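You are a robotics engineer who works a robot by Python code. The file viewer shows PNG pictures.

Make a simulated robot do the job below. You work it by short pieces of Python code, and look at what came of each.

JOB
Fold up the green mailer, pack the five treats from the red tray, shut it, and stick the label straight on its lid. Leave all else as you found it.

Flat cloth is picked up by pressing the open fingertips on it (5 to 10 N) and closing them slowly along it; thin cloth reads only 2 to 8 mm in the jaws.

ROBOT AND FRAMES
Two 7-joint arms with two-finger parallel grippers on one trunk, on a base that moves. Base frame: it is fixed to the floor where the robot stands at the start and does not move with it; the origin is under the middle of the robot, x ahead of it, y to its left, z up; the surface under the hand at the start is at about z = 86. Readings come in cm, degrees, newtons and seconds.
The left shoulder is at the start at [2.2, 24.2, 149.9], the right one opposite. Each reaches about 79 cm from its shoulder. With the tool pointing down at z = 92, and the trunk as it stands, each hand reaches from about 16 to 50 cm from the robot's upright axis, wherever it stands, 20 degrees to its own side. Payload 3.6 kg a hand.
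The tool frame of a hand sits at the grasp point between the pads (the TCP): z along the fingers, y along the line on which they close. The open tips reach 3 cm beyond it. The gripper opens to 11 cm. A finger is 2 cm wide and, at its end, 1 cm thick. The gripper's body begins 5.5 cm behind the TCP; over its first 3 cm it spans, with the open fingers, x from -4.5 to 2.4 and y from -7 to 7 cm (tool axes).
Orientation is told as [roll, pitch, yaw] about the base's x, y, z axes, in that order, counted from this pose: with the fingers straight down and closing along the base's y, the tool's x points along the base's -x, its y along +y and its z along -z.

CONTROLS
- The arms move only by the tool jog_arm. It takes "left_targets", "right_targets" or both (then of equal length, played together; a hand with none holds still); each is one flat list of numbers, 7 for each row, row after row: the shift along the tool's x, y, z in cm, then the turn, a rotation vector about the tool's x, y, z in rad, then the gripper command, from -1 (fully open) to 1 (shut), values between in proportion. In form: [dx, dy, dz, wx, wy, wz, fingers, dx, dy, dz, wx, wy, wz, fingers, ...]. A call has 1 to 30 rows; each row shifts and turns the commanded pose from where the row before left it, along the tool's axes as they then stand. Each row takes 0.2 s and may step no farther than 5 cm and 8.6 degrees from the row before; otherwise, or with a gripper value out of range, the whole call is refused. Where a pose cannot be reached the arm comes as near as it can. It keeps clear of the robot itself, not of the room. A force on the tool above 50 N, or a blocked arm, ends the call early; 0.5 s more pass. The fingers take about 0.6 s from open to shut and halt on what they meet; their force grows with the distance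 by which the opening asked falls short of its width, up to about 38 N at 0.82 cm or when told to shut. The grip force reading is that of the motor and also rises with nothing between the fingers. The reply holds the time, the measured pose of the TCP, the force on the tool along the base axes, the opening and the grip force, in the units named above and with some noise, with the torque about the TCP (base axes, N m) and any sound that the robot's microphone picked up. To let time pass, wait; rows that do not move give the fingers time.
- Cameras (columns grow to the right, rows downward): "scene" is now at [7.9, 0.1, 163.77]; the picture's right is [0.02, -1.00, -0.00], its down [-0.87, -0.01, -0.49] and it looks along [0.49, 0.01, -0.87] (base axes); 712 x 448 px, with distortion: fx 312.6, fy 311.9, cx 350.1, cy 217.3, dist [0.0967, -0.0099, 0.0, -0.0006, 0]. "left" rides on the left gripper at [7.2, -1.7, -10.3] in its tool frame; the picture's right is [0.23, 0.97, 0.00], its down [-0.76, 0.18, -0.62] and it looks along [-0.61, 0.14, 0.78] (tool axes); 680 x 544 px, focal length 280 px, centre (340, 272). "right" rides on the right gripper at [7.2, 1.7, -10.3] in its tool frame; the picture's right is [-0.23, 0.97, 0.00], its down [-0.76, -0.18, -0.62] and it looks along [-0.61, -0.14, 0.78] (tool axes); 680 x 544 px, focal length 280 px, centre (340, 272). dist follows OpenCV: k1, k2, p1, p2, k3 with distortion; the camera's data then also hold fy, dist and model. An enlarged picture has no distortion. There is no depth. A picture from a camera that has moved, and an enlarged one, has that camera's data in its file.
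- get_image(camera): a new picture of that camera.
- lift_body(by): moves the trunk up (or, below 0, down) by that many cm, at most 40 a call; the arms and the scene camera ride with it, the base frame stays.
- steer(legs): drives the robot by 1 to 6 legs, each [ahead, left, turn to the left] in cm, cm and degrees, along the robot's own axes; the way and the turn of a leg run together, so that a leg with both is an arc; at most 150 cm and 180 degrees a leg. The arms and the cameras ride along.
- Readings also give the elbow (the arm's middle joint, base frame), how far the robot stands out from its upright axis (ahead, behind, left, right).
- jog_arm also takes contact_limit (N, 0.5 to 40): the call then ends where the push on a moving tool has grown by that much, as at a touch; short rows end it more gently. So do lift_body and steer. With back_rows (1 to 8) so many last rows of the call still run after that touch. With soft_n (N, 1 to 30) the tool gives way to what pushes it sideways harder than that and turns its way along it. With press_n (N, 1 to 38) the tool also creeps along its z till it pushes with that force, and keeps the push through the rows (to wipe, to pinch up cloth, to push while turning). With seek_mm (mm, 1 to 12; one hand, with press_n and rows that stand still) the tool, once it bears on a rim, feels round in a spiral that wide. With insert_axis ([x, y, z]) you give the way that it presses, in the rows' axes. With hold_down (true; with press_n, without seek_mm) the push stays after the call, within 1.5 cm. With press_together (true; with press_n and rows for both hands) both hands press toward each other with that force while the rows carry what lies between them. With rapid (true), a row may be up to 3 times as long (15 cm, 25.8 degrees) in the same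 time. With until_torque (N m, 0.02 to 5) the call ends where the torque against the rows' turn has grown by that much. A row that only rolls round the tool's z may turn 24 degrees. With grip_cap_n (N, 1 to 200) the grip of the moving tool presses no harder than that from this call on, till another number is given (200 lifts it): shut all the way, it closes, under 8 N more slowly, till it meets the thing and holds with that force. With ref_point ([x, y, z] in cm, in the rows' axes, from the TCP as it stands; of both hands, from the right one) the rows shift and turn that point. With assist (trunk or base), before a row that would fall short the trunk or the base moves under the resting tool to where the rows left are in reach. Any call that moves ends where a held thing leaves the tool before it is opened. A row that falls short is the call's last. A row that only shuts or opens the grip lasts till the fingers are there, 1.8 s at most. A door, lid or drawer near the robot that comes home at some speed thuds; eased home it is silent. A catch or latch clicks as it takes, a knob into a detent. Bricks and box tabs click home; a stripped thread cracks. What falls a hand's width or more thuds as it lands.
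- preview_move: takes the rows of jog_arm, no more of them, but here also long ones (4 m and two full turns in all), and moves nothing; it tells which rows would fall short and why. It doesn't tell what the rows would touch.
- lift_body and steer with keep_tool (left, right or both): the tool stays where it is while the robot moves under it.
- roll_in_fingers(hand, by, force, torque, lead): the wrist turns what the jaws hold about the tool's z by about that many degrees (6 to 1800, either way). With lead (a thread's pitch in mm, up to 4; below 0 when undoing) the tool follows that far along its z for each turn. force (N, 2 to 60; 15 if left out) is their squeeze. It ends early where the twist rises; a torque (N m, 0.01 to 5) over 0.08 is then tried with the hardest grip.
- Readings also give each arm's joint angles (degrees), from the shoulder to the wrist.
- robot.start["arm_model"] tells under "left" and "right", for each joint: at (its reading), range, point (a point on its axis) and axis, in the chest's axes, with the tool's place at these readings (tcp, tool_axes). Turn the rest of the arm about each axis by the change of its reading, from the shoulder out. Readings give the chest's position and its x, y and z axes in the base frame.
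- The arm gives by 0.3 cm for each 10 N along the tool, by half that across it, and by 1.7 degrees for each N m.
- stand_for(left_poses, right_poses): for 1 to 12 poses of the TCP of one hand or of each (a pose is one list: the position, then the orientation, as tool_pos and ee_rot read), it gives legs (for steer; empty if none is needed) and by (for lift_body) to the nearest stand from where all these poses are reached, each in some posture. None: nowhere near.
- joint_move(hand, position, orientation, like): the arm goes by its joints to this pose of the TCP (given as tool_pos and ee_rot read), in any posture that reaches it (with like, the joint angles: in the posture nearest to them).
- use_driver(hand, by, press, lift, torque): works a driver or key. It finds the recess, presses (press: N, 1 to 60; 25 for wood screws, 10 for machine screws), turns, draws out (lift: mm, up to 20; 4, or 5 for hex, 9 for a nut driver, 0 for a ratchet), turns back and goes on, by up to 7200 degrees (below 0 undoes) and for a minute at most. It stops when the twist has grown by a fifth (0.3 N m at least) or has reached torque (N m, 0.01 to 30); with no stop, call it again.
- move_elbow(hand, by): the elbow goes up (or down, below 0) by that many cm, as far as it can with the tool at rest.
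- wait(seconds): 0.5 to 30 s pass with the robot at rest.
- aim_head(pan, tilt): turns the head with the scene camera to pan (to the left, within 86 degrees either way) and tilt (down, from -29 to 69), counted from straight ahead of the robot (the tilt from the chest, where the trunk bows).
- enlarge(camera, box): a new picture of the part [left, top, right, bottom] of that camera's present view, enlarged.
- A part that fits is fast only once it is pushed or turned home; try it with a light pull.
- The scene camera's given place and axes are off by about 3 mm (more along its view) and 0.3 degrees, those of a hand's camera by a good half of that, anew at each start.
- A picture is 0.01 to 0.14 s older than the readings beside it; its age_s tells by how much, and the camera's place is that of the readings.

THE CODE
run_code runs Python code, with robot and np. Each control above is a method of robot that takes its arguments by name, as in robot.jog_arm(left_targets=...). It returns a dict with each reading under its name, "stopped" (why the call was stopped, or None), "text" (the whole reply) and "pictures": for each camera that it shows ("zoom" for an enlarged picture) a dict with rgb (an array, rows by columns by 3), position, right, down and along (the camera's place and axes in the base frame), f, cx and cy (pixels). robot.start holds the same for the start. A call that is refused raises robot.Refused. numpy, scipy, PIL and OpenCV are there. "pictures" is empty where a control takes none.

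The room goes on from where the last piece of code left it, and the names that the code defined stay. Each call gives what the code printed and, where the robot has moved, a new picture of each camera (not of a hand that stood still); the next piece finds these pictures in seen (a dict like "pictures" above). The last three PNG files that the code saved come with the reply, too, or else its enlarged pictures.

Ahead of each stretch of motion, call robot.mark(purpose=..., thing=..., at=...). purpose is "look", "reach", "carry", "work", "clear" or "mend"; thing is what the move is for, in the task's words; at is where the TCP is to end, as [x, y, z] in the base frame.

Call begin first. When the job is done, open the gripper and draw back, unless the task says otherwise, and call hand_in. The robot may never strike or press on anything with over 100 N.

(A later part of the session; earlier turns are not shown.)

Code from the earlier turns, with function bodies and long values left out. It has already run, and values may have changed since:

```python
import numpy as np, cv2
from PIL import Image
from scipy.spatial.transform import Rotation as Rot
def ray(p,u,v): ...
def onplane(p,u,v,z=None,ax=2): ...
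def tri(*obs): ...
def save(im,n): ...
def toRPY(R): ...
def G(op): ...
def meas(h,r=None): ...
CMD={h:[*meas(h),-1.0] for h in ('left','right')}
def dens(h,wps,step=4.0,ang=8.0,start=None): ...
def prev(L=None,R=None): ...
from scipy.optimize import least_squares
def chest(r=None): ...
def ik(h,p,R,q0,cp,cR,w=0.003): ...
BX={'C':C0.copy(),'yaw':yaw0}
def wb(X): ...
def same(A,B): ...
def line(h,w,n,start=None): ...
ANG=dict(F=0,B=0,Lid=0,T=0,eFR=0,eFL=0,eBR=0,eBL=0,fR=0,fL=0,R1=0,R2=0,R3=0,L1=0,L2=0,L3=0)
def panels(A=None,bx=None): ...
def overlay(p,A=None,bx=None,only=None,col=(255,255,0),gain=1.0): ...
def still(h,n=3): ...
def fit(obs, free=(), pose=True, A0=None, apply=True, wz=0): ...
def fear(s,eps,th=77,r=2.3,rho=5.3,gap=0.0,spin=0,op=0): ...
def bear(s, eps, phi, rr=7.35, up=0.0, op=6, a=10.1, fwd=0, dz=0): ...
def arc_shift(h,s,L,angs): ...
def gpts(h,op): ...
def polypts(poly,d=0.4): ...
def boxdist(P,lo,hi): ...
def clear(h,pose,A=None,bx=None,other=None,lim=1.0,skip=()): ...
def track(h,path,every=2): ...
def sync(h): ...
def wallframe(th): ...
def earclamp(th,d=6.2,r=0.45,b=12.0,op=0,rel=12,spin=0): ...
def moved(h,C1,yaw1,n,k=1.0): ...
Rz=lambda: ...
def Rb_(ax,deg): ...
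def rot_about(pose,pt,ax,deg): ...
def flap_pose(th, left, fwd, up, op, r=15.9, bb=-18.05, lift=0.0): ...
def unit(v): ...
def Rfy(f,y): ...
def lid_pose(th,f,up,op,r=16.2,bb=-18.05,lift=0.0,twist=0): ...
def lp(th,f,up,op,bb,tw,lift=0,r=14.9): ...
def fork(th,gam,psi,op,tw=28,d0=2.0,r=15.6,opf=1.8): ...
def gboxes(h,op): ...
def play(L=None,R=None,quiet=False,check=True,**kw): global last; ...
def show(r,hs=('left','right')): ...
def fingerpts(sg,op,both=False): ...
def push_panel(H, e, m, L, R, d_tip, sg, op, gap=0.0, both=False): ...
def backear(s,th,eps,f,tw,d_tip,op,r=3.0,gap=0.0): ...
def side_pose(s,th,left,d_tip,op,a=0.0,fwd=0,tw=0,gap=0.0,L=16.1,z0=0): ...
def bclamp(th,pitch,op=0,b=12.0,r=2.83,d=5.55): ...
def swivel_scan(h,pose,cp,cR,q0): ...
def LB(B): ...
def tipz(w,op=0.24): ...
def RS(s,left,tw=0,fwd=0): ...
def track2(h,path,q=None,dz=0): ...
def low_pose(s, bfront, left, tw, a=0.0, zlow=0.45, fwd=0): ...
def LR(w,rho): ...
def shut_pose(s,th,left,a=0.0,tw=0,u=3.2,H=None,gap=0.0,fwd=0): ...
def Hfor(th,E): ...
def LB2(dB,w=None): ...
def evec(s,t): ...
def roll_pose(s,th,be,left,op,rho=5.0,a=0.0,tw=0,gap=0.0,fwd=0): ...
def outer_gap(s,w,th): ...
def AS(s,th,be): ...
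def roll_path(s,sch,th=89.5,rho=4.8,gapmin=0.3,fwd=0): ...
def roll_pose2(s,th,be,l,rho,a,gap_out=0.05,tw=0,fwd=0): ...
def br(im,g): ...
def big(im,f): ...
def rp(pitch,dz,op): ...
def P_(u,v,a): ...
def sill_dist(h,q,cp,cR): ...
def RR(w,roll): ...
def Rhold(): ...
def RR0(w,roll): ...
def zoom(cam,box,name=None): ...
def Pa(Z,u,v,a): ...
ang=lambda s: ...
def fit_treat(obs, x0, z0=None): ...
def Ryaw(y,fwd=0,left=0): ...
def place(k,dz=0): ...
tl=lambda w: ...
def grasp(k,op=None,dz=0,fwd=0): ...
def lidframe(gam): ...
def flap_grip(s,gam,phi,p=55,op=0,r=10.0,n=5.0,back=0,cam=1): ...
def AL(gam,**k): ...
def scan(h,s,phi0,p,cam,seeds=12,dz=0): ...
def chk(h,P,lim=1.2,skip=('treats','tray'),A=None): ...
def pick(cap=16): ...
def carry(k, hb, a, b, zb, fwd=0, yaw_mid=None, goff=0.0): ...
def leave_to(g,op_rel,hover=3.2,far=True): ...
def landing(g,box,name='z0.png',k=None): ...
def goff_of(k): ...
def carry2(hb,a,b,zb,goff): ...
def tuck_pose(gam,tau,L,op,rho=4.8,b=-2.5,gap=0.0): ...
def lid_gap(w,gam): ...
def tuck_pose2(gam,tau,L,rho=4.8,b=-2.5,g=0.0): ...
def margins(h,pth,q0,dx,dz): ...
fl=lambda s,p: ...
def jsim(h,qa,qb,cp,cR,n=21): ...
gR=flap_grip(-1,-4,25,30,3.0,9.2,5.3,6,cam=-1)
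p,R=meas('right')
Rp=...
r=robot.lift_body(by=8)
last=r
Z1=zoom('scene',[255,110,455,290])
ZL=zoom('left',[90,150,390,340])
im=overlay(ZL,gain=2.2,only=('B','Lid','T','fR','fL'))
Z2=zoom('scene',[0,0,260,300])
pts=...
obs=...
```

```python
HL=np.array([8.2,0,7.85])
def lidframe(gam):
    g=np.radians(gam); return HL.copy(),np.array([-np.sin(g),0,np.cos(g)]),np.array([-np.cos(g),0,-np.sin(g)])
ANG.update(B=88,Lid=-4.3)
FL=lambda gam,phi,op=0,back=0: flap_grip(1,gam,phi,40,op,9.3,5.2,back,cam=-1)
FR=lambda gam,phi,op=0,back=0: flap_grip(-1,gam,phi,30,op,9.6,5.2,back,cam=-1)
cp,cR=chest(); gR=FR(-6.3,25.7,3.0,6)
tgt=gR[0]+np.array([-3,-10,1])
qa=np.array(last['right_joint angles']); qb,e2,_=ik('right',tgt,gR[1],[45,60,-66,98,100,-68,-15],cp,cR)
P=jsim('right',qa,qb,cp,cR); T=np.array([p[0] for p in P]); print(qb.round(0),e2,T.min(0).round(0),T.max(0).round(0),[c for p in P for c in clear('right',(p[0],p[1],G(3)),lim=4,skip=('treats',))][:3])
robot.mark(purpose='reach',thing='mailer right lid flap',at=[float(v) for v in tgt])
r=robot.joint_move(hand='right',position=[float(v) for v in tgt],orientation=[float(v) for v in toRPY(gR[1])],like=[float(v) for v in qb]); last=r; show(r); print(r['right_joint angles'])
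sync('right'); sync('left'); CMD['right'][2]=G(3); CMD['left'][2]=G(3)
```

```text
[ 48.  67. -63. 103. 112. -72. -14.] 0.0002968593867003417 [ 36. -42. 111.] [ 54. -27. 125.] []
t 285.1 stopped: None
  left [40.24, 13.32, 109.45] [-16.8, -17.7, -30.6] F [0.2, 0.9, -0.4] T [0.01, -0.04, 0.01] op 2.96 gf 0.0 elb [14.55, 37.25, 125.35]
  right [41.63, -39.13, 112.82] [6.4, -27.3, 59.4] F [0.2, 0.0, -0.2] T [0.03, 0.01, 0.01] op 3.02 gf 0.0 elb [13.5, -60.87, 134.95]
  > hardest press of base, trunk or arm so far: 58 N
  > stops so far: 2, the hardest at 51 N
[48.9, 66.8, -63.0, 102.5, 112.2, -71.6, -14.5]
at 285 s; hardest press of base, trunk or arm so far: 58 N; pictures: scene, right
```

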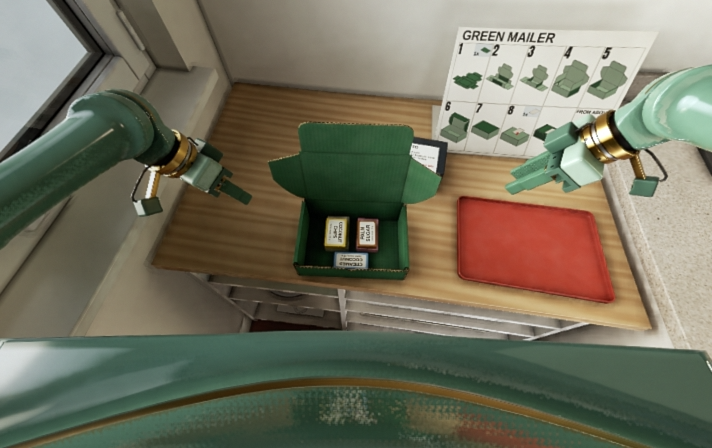

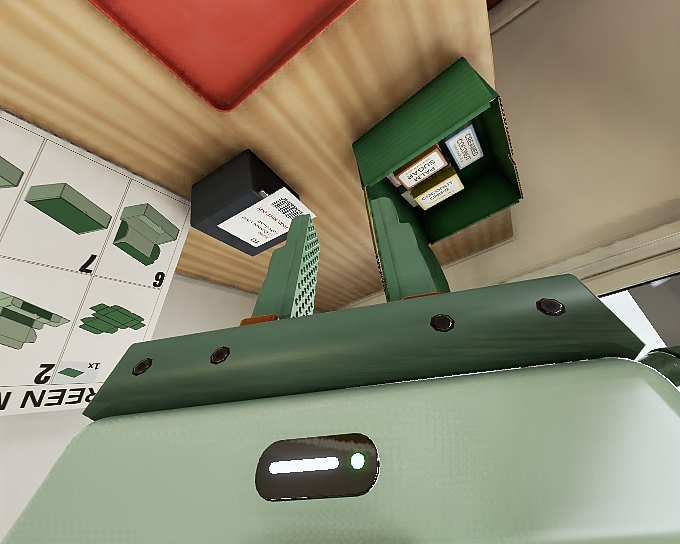

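```python
ZLab1=zoom('right',[185,140,335,265]); save(big(br(ZLab1['rgb'],1.5),2),'z0.png')
Lp=dens('left',[FL(-6.3,2,3.2,7.0)],ang=8.4); Rp=line('right',FR(-6.3,25.7,3.2,7.0),len(Lp))
Lp+=line('left',FL(-6.3,2,3.0,0),4,start=Lp[-1]); Rp+=line('right',FR(-6.3,25.7,3.0,0),4,start=Rp[-1])
chk('left',Lp,lim=1.2); chk('right',Rp,lim=1.2)
Q,E,EL=track2('left',Lp); print(Q[-1].round(0),EL[:,1].max().round(0),EL[-1].round(0),E.max().round(2))
Q,E,EL=track2('right',Rp); print(Q[-1].round(0),EL[-1].round(0),E.max().round(2))
prev(Lp,Rp);
```

```text
[  41.   25.  -35.   62.  111. -101.  -44.] 37.0 [ 23.  27. 123.] 0.0
[ 50.  44. -69.  93.  95. -69.  -3.] [ 21. -53. 128.] 0.0
every row is in reach
at 285 s; hardest press of base, trunk or arm so far: 58 N; pictures: scene, z0.png
```

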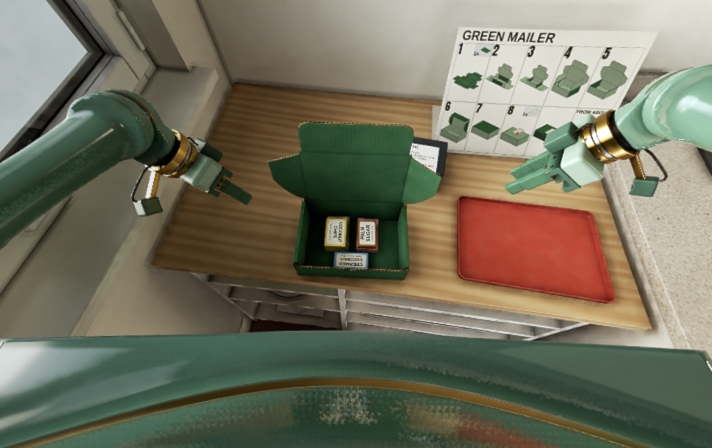

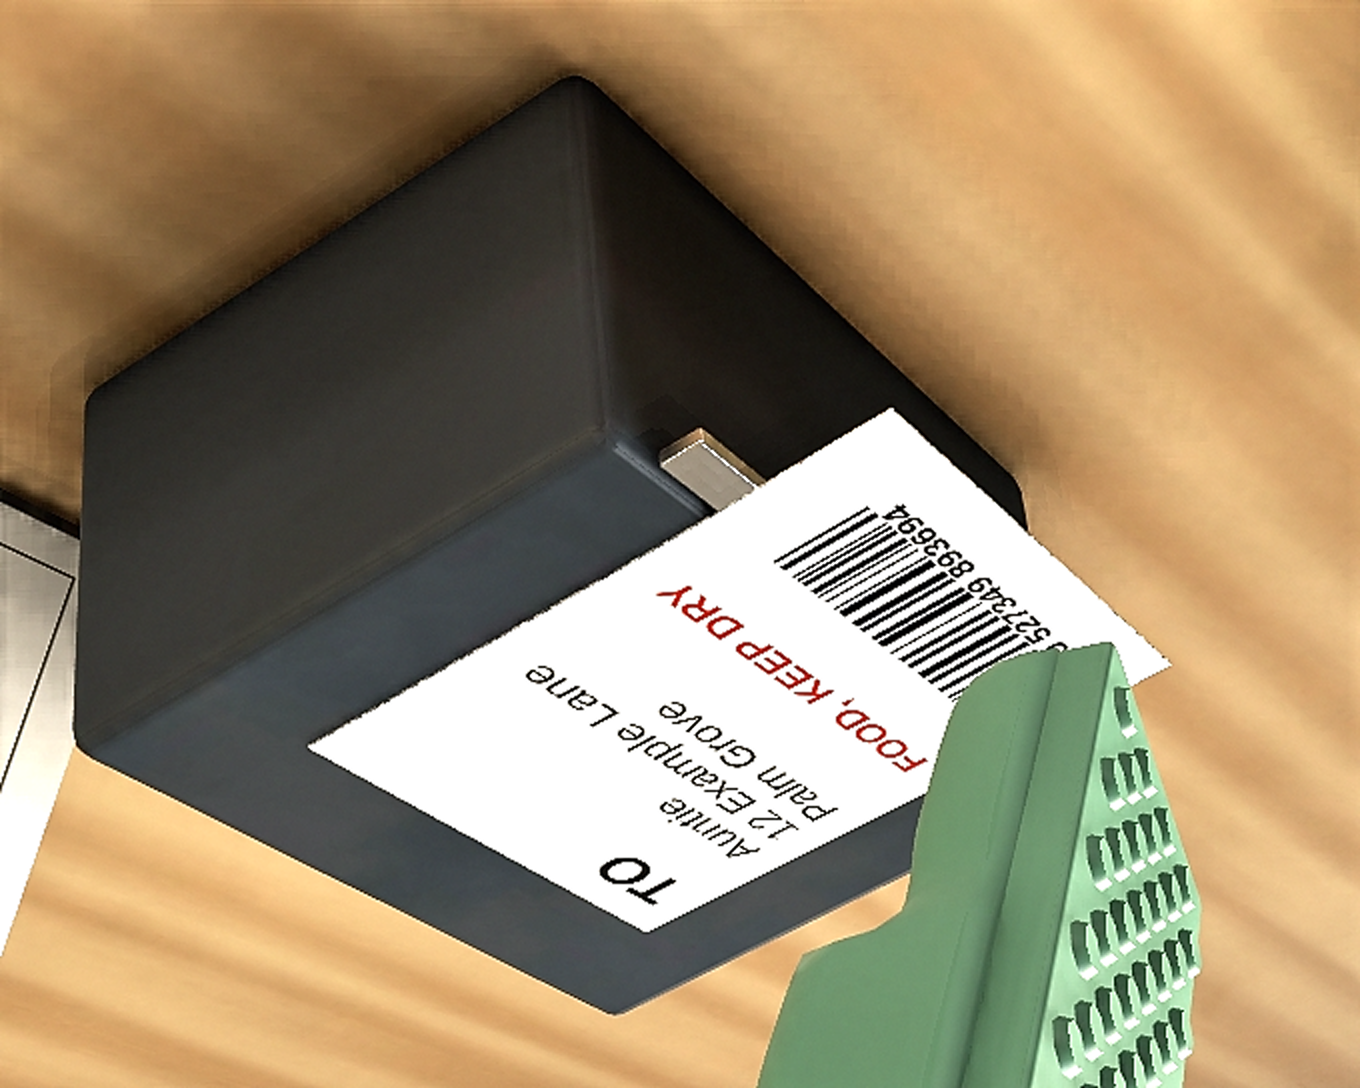

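```python
robot.mark(purpose='reach',thing='mailer lid side flaps',at=[float(v) for v in Rp[-1][0]])
r=play(Lp,Rp); print(r['left_joint angles'],r['right_joint angles']); print(Lp[-1][0],Rp[-1][0])
```

```text
t 287.9 stopped: None
  left [49.21, 8.74, 105.55] [-8.1, -39.5, -84.3] F [0.2, 0.1, -0.1] T [-0.06, -0.03, 0.0] op 3.1 gf 0.0 elb [22.42, 27.19, 123.02]
  right [45.58, -26.49, 106.51] [6.4, -26.8, 59.0] F [-0.8, 0.2, 0.5] T [0.01, -0.01, 0.0] op 3.04 gf 0.0 elb [20.55, -52.91, 128.36]
  > hardest press of base, trunk or arm so far: 58 N
  > stops so far: 2, the hardest at 51 N
[41.3, 25.9, -37.0, 62.8, 111.4, -99.3, -43.7] [49.6, 44.2, -68.3, 92.8, 95.0, -69.3, -1.6]
[ 49.28200585   8.84931625 105.62539098] [ 45.51277683 -26.50492132 106.51324627]
at 288 s; hardest press of base, trunk or arm so far: 58 N; pictures: scene, right, left
```

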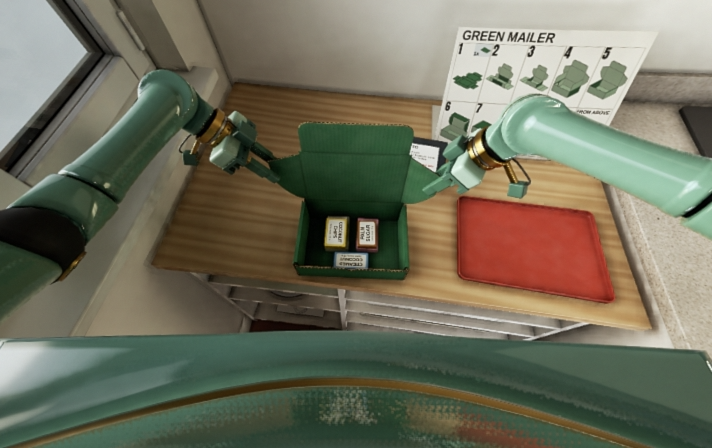

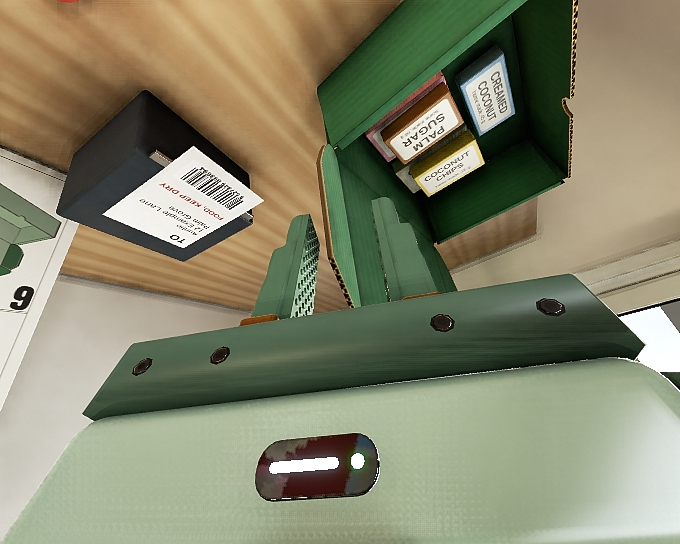

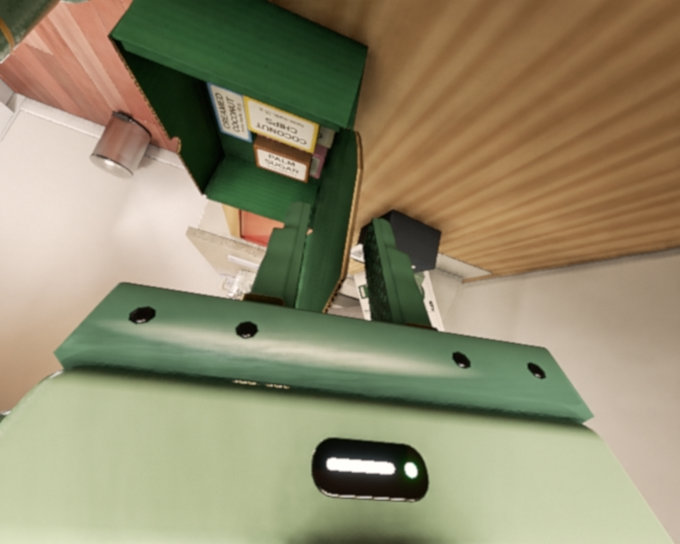

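```python
ZLab2=zoom('right',[50,80,280,270]); save(big(br(ZLab2['rgb'],1.3),2),'z0.png')
N=12
Lp=[FL(-6.3,2,0)]*3+[FL(-6.3+2.3*k/N,2+91*k/N) for k in range(1,N+1)]
Rp=[FR(-6.3,25.7,0)]*3+[FR(-6.3+2.3*k/N,25.7+67.3*k/N) for k in range(1,N+1)]
for l,r_,k in zip(Lp[3:],Rp[3:],range(1,N+1)):
    A={'fL':2+91*k/N,'fR':25.7+67.3*k/N}
    c=clear('left',l,A=A,other=r_,lim=1.2,skip=('fL','treats'))+clear('right',r_,A=A,lim=1.2,skip=('fR','treats'))
    if c: print(k,c)
Q,E,EL=track2('left',Lp); print(Q[-1].round(0),EL[-1].round(0),E.max().round(2))
Q,E,EL=track2('right',Rp); print(Q[-1].round(0),EL[-1].round(0),E.max().round(2))
robot.mark(purpose='work',thing='mailer lid side flaps',at=[float(v) for v in Rp[-1][0]])
r=play(Lp,Rp,grip_cap_n=200); print(r['left_joint angles'],r['right_joint angles'])
```

```text
[   7.    6.  -32.  112.   19. -100.   64.] [  8.  17. 113.] 0.0
[  40.   28.  -68.  109.   57. -110.  108.] [ 21. -45. 122.] 0.0
t 291.6 stopped: None
  left [41.85, 1.71, 106.03] [0.6, -36.2, 0.9] F [-0.8, 0.9, -3.6] T [0.05, -0.1, -0.04] op 0.22 gf 37.7 elb [8.95, 18.15, 113.5]
  right [41.35, -20.08, 106.63] [-0.1, -25.8, -5.0] F [-0.1, -1.0, 1.3] T [0.27, 0.25, -0.03] op 0.23 gf 38.3 elb [21.39, -45.51, 122.41]
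  > hardest press of base, trunk or arm so far: 58 N
  > stops so far: 2, the hardest at 51 N
[8.7, 9.1, -35.0, 111.2, 20.9, -100.8, 68.2] [40.6, 28.2, -69.0, 109.3, 57.5, -109.3, 108.6]
at 292 s; hardest press of base, trunk or arm so far: 58 N; pictures: scene, right, left, z0.png
```

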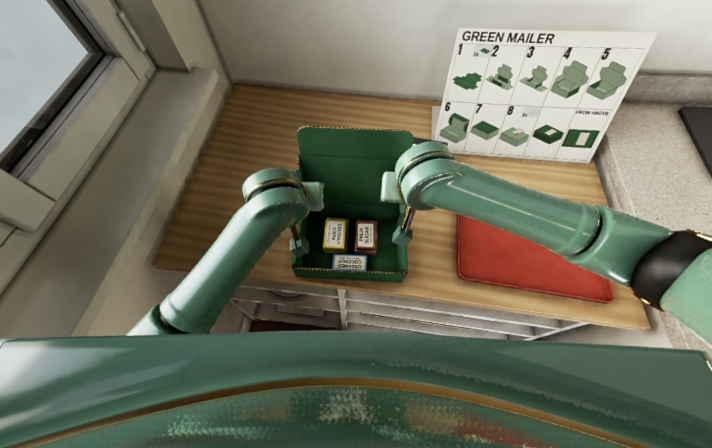

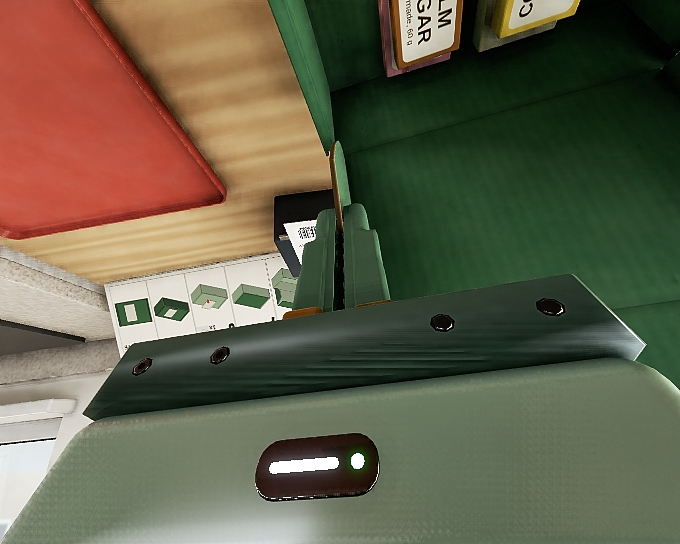

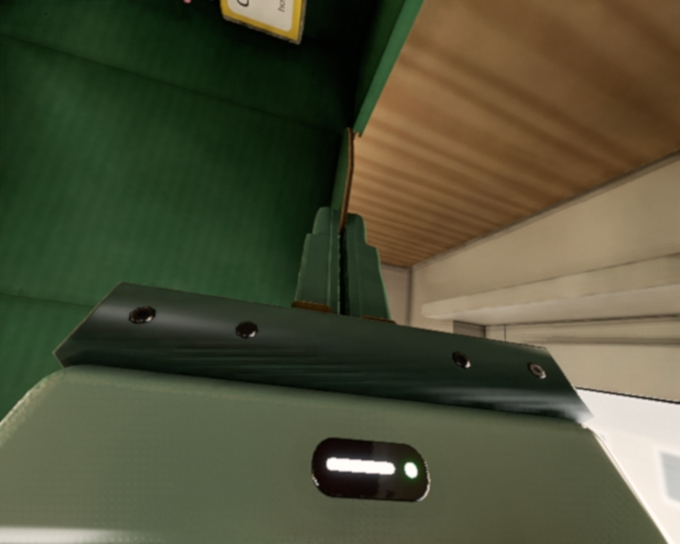

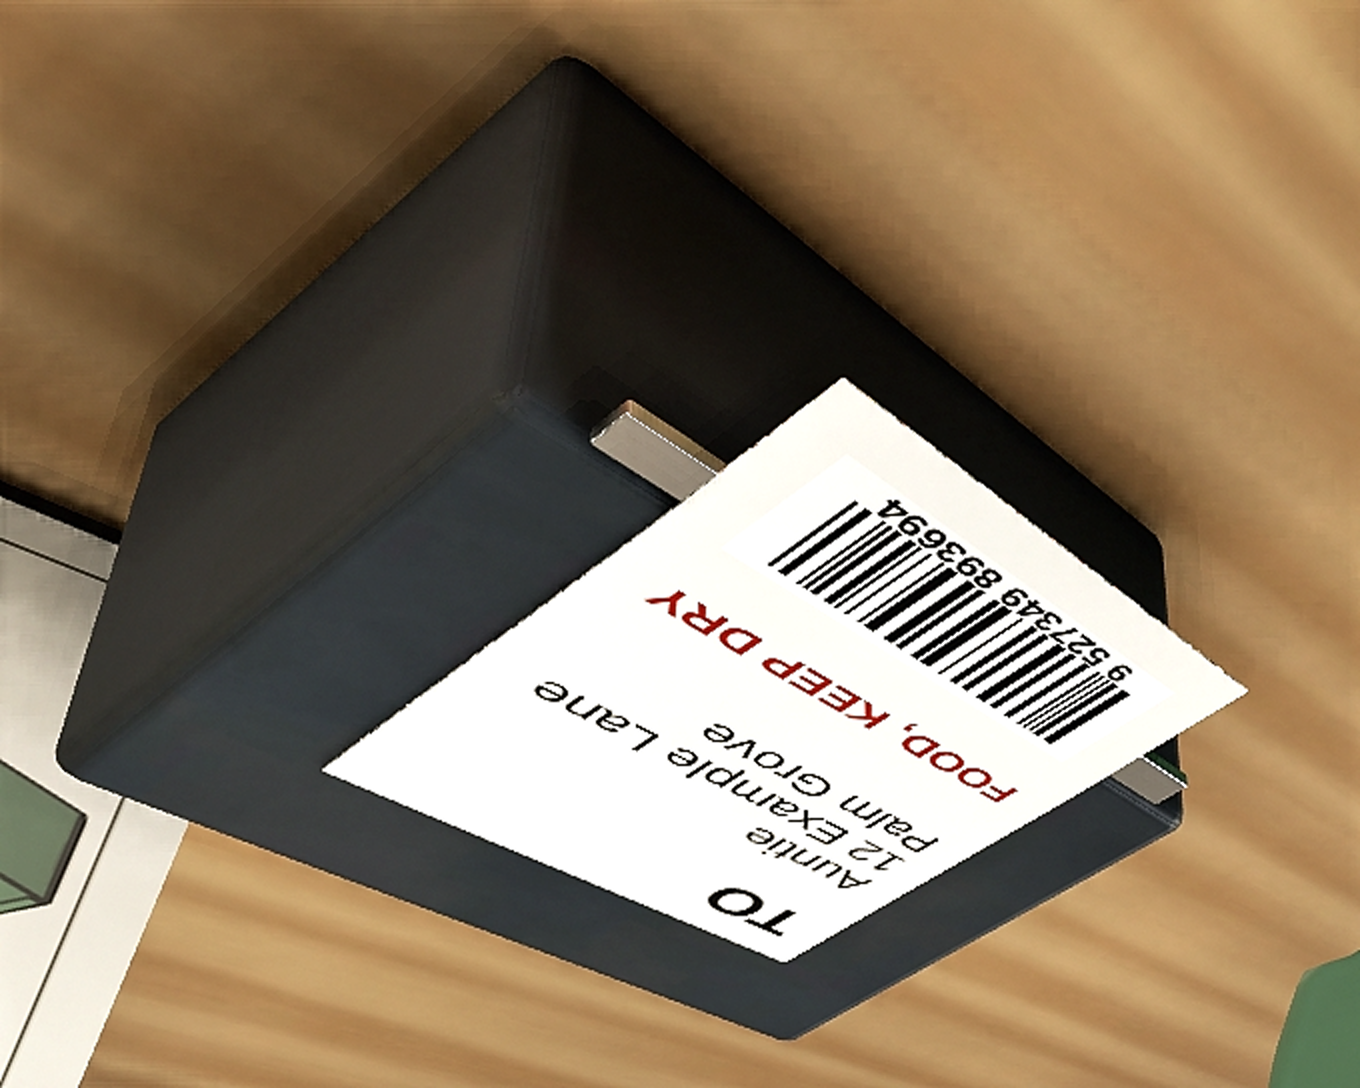

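```python
import inspect
for c in ['scene','left','right']:
    p=robot.get_image(camera=c)['pictures'][c]
    save(br(p['rgb'],1.0) if c=='scene' else p['rgb'], 'v_%s.png'%c) if False else None
```

```text
(im, n)
at 292 s; hardest press of base, trunk or arm so far: 58 N; pictures: none, as the robot has not moved
```

```python
print(ANG, BX)
PS={}
for c in ['scene','left','right']:
    PS[c]=robot.get_image(camera=c)['pictures'][c]
z=zoom('scene',[290,90,520,280]); 
Image.fromarray(z['rgb']).save('s.png')
Image.fromarray(big(PS['left']['rgb'],1.5) if isinstance(big(PS['left']['rgb'],1.5),np.ndarray) else np.array(big(PS['left']['rgb'],1.5))).save('l.png')
Image.fromarray(np.array(big(PS['right']['rgb'],1.5))).save('r.png')
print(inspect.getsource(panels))
```

```text
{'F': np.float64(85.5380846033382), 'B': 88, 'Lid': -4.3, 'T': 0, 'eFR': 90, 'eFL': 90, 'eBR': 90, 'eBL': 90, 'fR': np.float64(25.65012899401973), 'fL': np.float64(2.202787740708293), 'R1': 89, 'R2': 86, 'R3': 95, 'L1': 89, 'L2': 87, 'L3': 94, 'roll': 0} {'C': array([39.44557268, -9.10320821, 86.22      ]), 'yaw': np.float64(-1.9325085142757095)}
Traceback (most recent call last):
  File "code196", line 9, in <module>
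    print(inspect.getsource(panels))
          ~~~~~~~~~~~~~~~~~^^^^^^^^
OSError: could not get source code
at 292 s; hardest press of base, trunk or arm so far: 58 N; pictures: s.png, l.png, r.png
```

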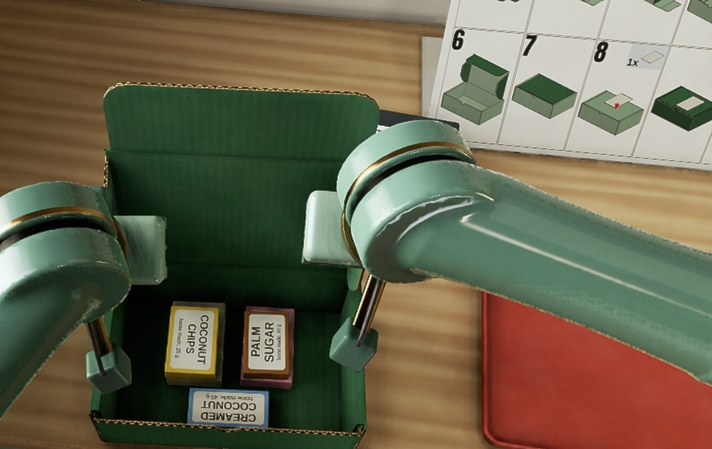

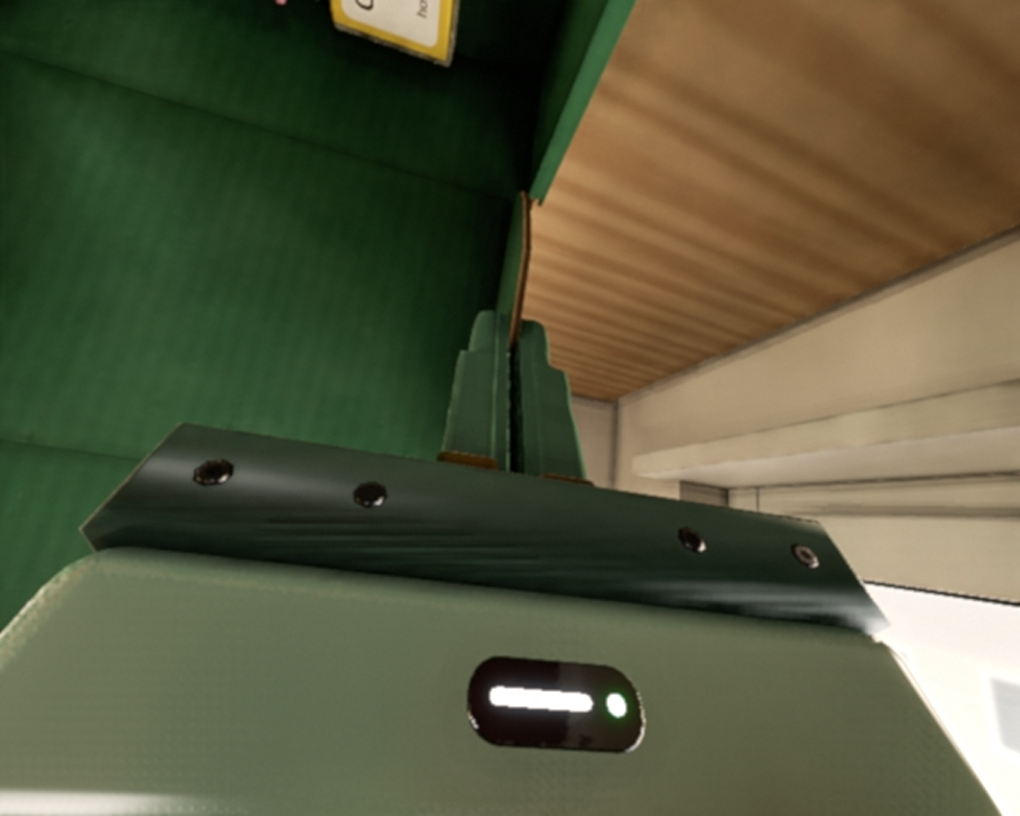

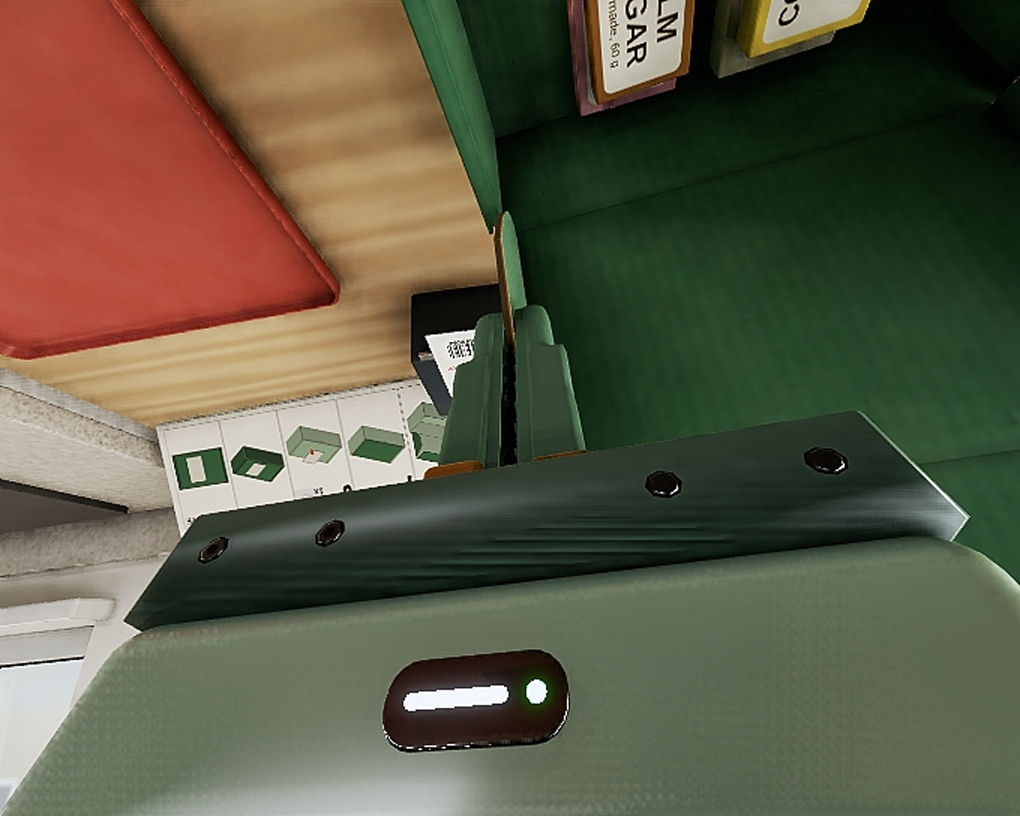

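```python
A=AL(-4,fR=93,fL=93)
zl=zoom('left',[290,40,460,230]); zr=zoom('right',[250,40,420,230])
print(zl['rgb'].shape)
a=np.hstack([np.array(br(zl['rgb'],1.8)),overlay(zl,A,gain=1.8)]); Image.fromarray(a).save('l.png')
a=np.hstack([np.array(br(zr['rgb'],1.8)),overlay(zr,A,gain=1.8)]); Image.fromarray(a).save('r.png')
print(wb(zl['position']),wb(zr['position']))
```

```text
(544, 680, 3)
[-9.85935667  8.54558896 23.95      ] [-8.72605984 -8.43585203 26.7       ]
at 292 s; hardest press of base, trunk or arm so far: 58 N; pictures: l.png, r.png
```

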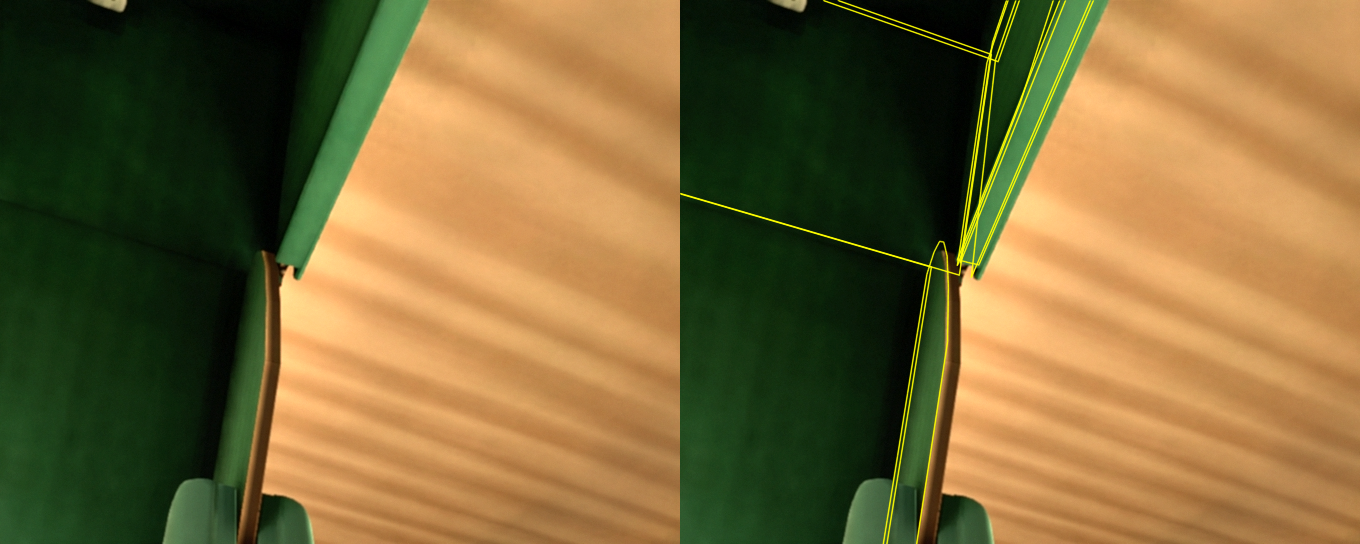

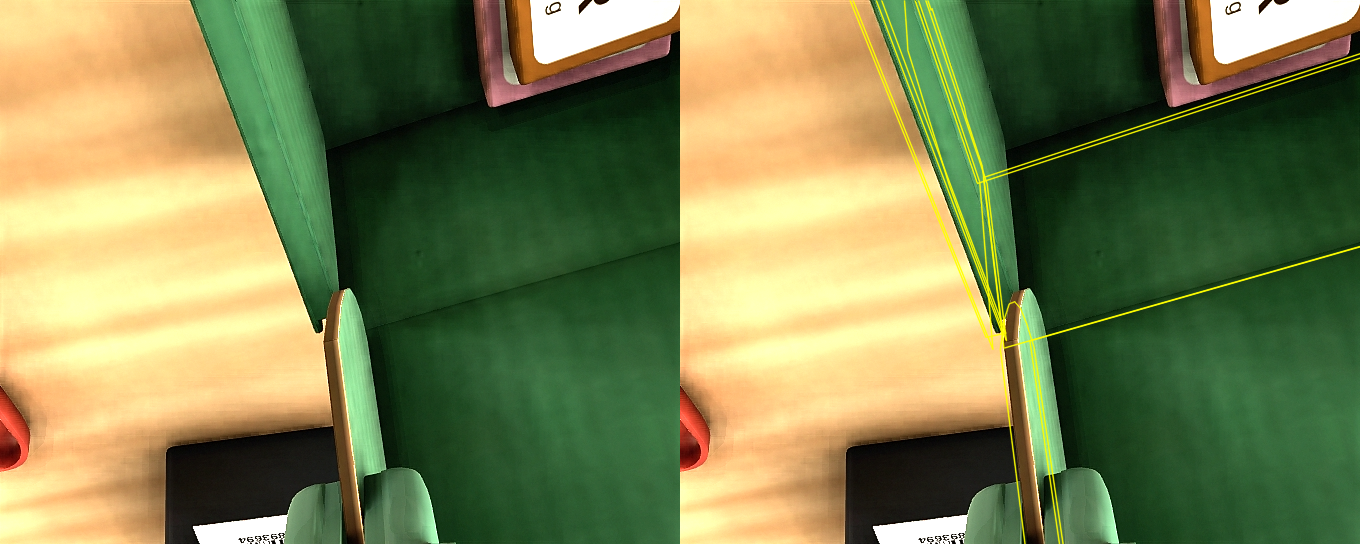

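```python
z=zoom('scene',[300,170,440,290])
a=np.vstack([np.array(br(z['rgb'],1.6)),overlay(z,A,gain=1.6)]); Image.fromarray(a).save('s.png')
print(z['rgb'].shape)
a=np.hstack([np.array(br(PS['right']['rgb'],1.6)),overlay(PS['right'],A,gain=1.6)]); Image.fromarray(a).save('r.png')
a=np.hstack([np.array(br(PS['left']['rgb'],1.6)),overlay(PS['left'],A,gain=1.6)]); Image.fromarray(a).save('l.png')
print({k:np.round(v[1],2).tolist() for k,v in panels(A).items()})
print(last['text'])
```

```text
(449, 712, 3)
{'base': [[-7.9, -12.2], [7.9, -12.2], [7.9, 12.2], [-7.9, 12.2]], 'F': [[-7.9, -11.95], [-15.5, -11.95], [-15.5, 11.95], [-7.9, 11.95]], 'B': [[7.9, -11.95], [15.65, -11.95], [15.65, 11.95], [7.9, 11.95]], 'Lid': [[15.65, -11.15], [31.0, -11.15], [31.0, 11.15], [15.65, 11.15]], 'T': [[31.0, -10.65], [36.0, -10.65], [37.5, -10.05], [38.1, -8.6], [38.1, 8.6], [37.5, 10.05], [36.0, 10.65], [31.0, 10.65]], 'eFR': [[-8.15, -11.95], [-8.15, -18.85], [-8.6, -19.3], [-13.75, -19.3], [-14.95, -16.8], [-15.3, -11.95]], 'eBR': [[8.15, -11.95], [8.15, -18.85], [8.6, -19.3], [13.75, -19.3], [14.95, -16.8], [15.3, -11.95]], 'fR': [[15.85, -11.15], [16.05, -12.3], [16.6, -13.4], [17.5, -14.5], [18.8, -15.7], [20.4, -16.85], [22.3, -18.0], [27.9, -18.0], [30.25, -11.15]], 'R1': [[-7.93, -12.2], [-7.93, -20.05], [7.93, -20.05], [7.93, -12.2]], 'R2': [[-7.52, -20.05], [-7.52, -20.65], [7.52, -20.65], [7.52, -20.05]], 'R3': [[-7.5, -20.65], [-7.2, -28.15], [-5.6, -28.15], [-5.5, -28.45], [-2.75, -28.45], [-2.65, -28.15], [2.65, -28.15], [2.75, -28.45], [5.5, -28.45], [5.6, -28.15], [7.2, -28.15], [7.5, -20.65]], 'eFL': [[-8.15, 11.95], [-8.15, 18.85], [-8.6, 19.3], [-13.75, 19.3], [-14.95, 16.8], [-15.3, 11.95]], 'eBL': [[8.15, 11.95], [8.15, 18.85], [8.6, 19.3], [13.75, 19.3], [14.95, 16.8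], [15.3, 11.95]], 'fL': [[15.85, 11.15], [16.05, 12.3], [16.6, 13.4], [17.5, 14.5], [18.8, 15.7], [20.4, 16.85], [22.3, 18.0], [27.9, 18.0], [30.25, 11.15]], 'L1': [[-7.93, 12.2], [-7.93, 20.05], [7.93, 20.05], [7.93, 12.2]], 'L2': [[-7.52, 20.05], [-7.52, 20.65], [7.52, 20.65], [7.52, 20.05]], 'L3': [[-7.5, 20.65], [-7.2, 28.15], [-5.6, 28.15], [-5.5, 28.45], [-2.75, 28.45], [-2.65, 28.15], [2.65, 28.15], [2.75, 28.45], [5.5, 28.45], [5.6, 28.15], [7.2, 28.15], [7.5, 20.65]]}
clock: 291.6
left_tool_pos: [41.85, 1.71, 106.03]
left_ee_rot: [0.6, -36.2, 0.9]
left_force: [-0.8, 0.9, -3.6]
left_wrist_torque: [0.05, -0.1, -0.04]
left_opening: 0.22
left_grip_force: 37.7
left_joint angles: [8.7, 9.1, -35.0, 111.2, 20.9, -100.8, 68.2]
left_elbow: [8.95, 18.15, 113.5]
right_tool_pos: [41.35, -20.08, 106.63]
right_ee_rot: [-0.1, -25.8, -5.0]
right_force: [-0.1, -1.0, 1.3]
right_wrist_torque: [0.27, 0.25, -0.03]
right_opening: 0.23
right_grip_force: 38.3
right_joint angles: [40.6, 28.2, -69.0, 109.3, 57.5, -109.3, 108.6]
right_elbow: [21.39, -45.51, 122.41]
left joints allow a turn about the tool's z of: [330.0, -40.0]
right joints allow a turn about the tool's z of: [110.0, -320.0]
trunk travel left (down, up): [-55.1, 21.2]
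robot x, y, heading: [-0.56, -8.86, 0.2]
stands out: [44.9, 27.4, 34.0, 43.3]
chest position: [0.14, -9.08, 143.87]
chest axes: [[0.9999, -0.001, -0.0149], [0.001, 1.0, 0.0], [0.0149, 0.0, 0.9999]]
head pan, tilt: [1.0, 60.7]
hardest press of base, trunk or arm so far: 58 N
stops so far: 2, the hardest at 51 N
at 292 s; hardest press of base, trunk or arm so far: 58 N; pictures: s.png, r.png, l.png
```

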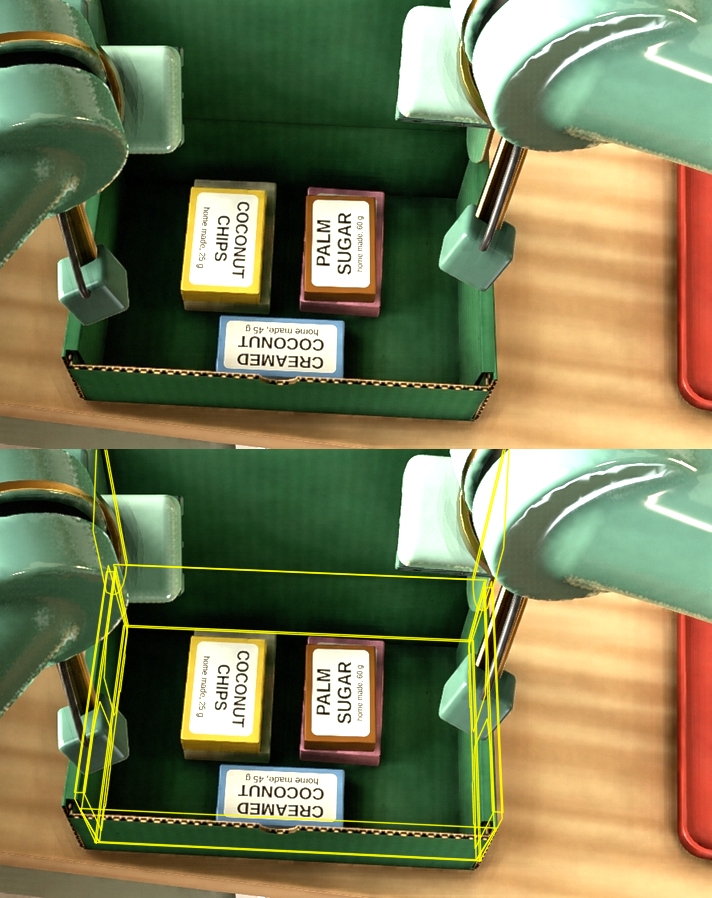

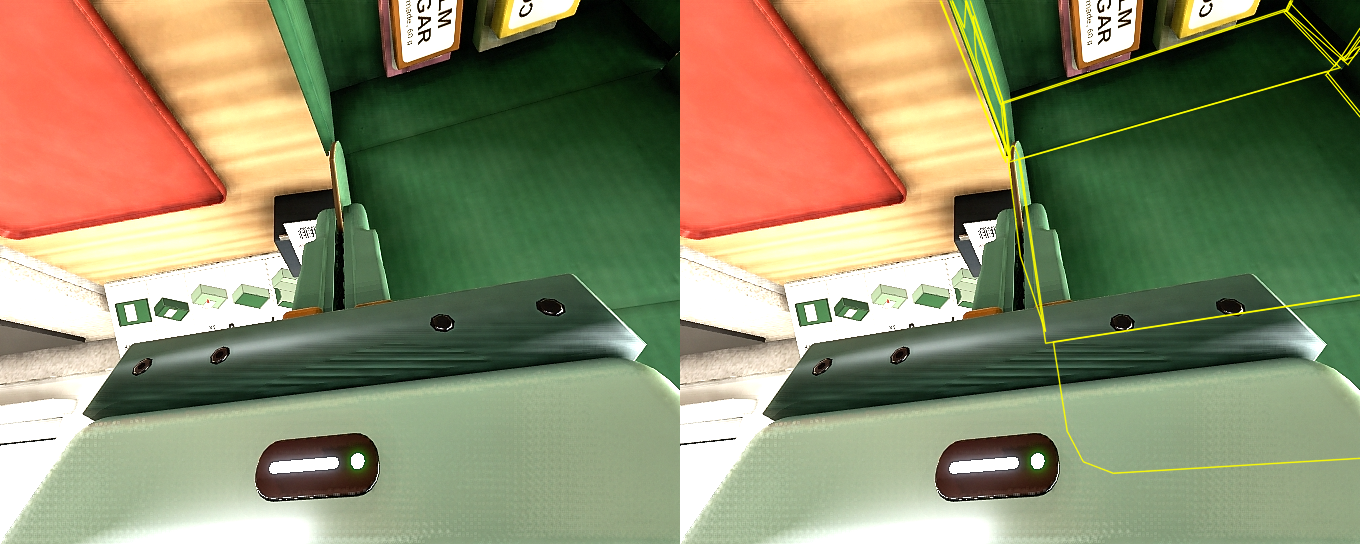

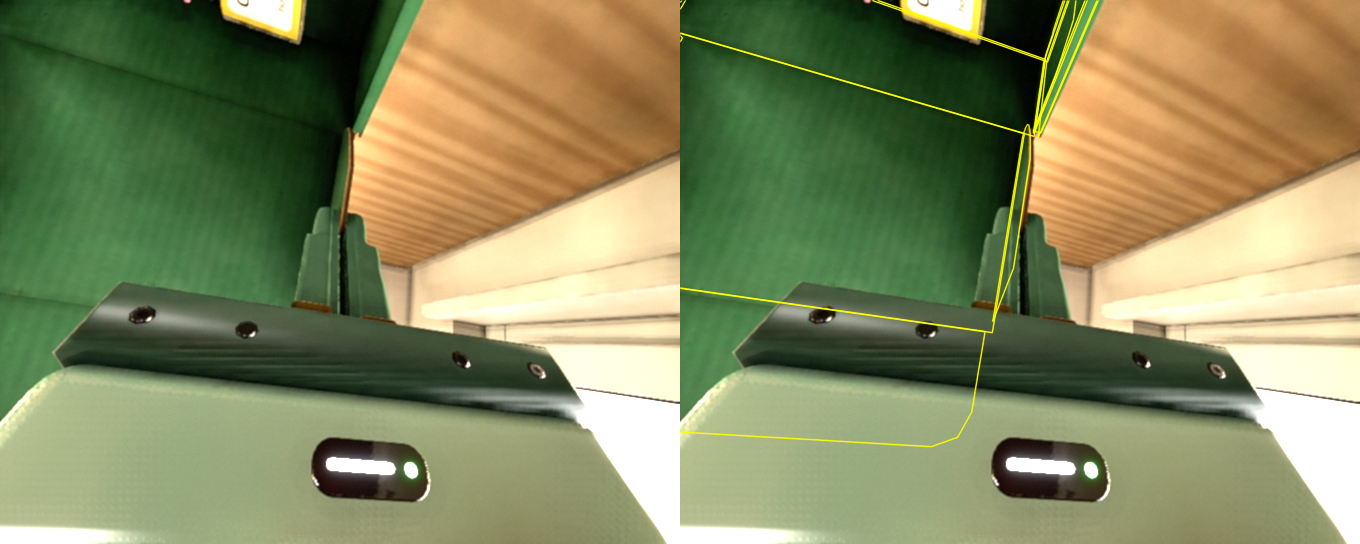

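```python
z1=zoom('scene',[290,250,340,290]); z2=zoom('scene',[400,255,450,295])
a=np.vstack([np.array(br(z1['rgb'],1.6)),np.array(br(z2['rgb'],1.6))]); Image.fromarray(a).save('s.png')
z3=zoom('left',[0,0,200,160]); z4=zoom('right',[520,0,680,130])
Image.fromarray(np.vstack([np.array(br(z3['rgb'],2.2)),np.array(br(z4['rgb'],2.2))])).save('r.png')
```

```text
at 292 s; hardest press of base, trunk or arm so far: 58 N; pictures: s.png, r.png
```

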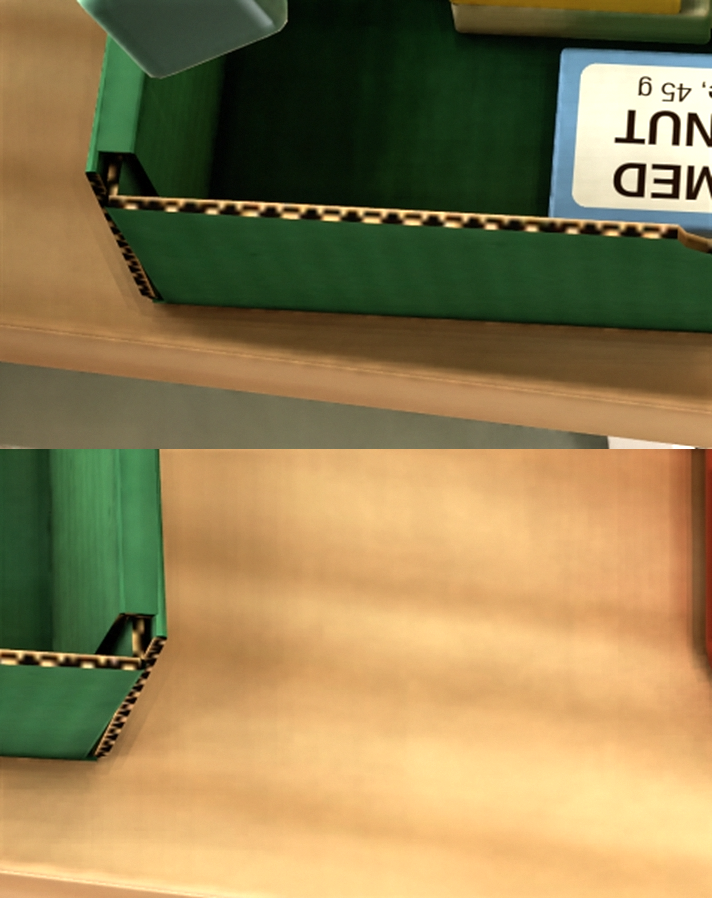

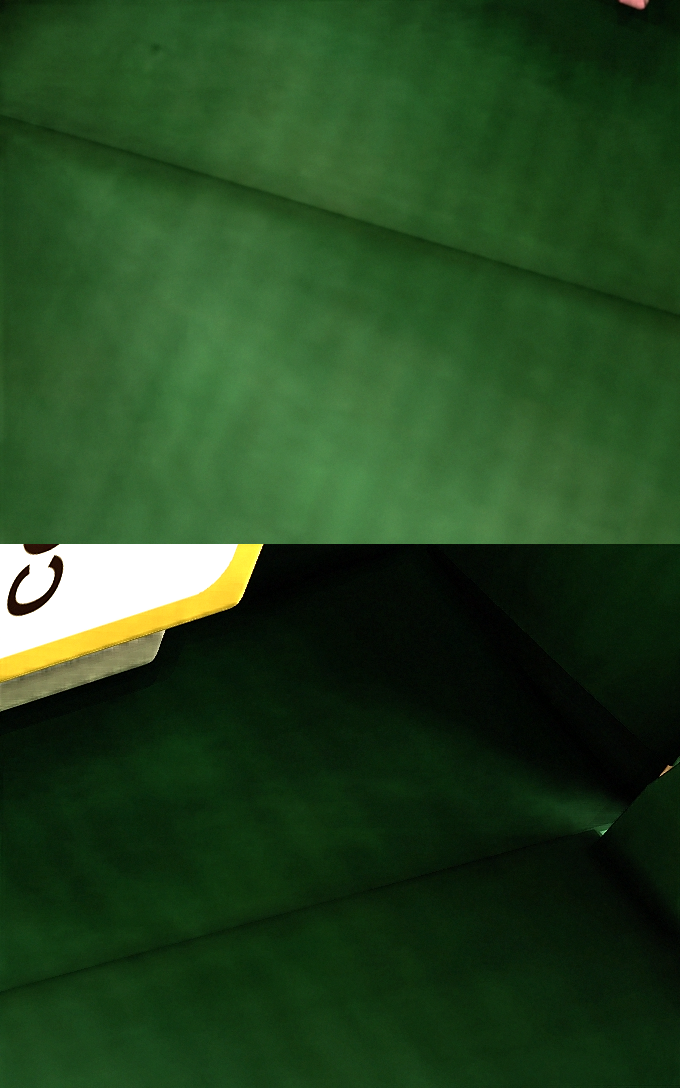

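```python
obs=[(z1,108,203,(-8.33,11.95,7.5)),(z1,160,302,(-8.03,11.95,0)),(z2,143,216,(-8.33,-11.95,7.5)),(z2,93,310,(-8.03,-11.95,0)),
(zr,328,152,(7.8,-11.4,0.1)),(zr,320,333,(7.93,-12.25,7.85)),(zl,298,278,(7.93,12.25,7.85))]
lines=[(z3,0,115),(z3,680,316),(z4,0,448),(z4,605,282),(zr,370,329),(zr,680,243),(zl,0,200),(zl,240,268)]
def T6(x): return BX['C']+x[:3], Rz()@Rot.from_rotvec(np.radians(x[3:6])).as_matrix()
def f6(x):
    c,R=T6(x); e=[]
    for p,u,v,X in obs:
        o,d=ray(p,u,v); w=c+R@np.array(X)-o; e+=list(w-d*(w@d))
    for p,u,v in lines:
        o,d=ray(p,u,v); n=np.cross(d,R[:,1]); n/=np.linalg.norm(n); e.append(0.6*(c+R@np.array([8.08,0,7.8])-o)@n)
    return np.array(e)
s=least_squares(f6,np.zeros(6)); print(s.x.round(2)); print(np.linalg.norm(s.fun[:21].reshape(-1,3),axis=1).round(2),s.fun[21:].round(2))
c,R=T6(s.x)
for X in [(8,12,0),(8,-12,0),(-8,12,0),(-8,-12,0),(8.2,11,7.85),(8.2,-11,7.85)]: print(X,wb(c+R@np.array(X)).round(2))
for h in ('left','right'):
    p,Rm=meas(h); print(h,wb(p+3*Rm[:,2]).round(2),wb(CMD[h][0]+3*CMD[h][1][:,2]).round(2))
```

```text
[-0.64  0.46  0.45  0.69 -0.33 -0.19]
[0.13 0.14 0.09 0.21 0.17 0.14 0.28] [-0.12 -0.07 -0.03 -0.03 -0.06 -0.04 -0.07 -0.01]
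(8, 12, 0) [ 7.38 12.41  0.64]
(8, -12, 0) [  7.3  -11.59   0.35]
(-8, 12, 0) [-8.62 12.47  0.55]
(-8, -12, 0) [ -8.7  -11.53   0.26]
(8.2, 11, 7.85) [ 7.53 11.32  8.48]
(8.2, -11, 7.85) [  7.46 -10.68   8.21]
left [ 3.81 11.01 17.39] [ 3.67 10.88 17.49]
right [  3.58 -10.98  17.71] [  3.69 -10.88  17.79]
at 292 s; hardest press of base, trunk or arm so far: 58 N; pictures: none, as the robot has not moved
```

```python
z5=zoom('scene',[290,105,440,200])
Image.fromarray(np.array(br(z5['rgb'],1.6))).save('s.png')
z6=zoom('left',[0,230,160,360]); z7=zoom('right',[540,240,680,350])
Image.fromarray(np.vstack([np.array(br(z6['rgb'],2)),np.array(br(z7['rgb'],2))])).save('r.png')
```

```text
at 292 s; hardest press of base, trunk or arm so far: 58 N; pictures: s.png, r.png
```

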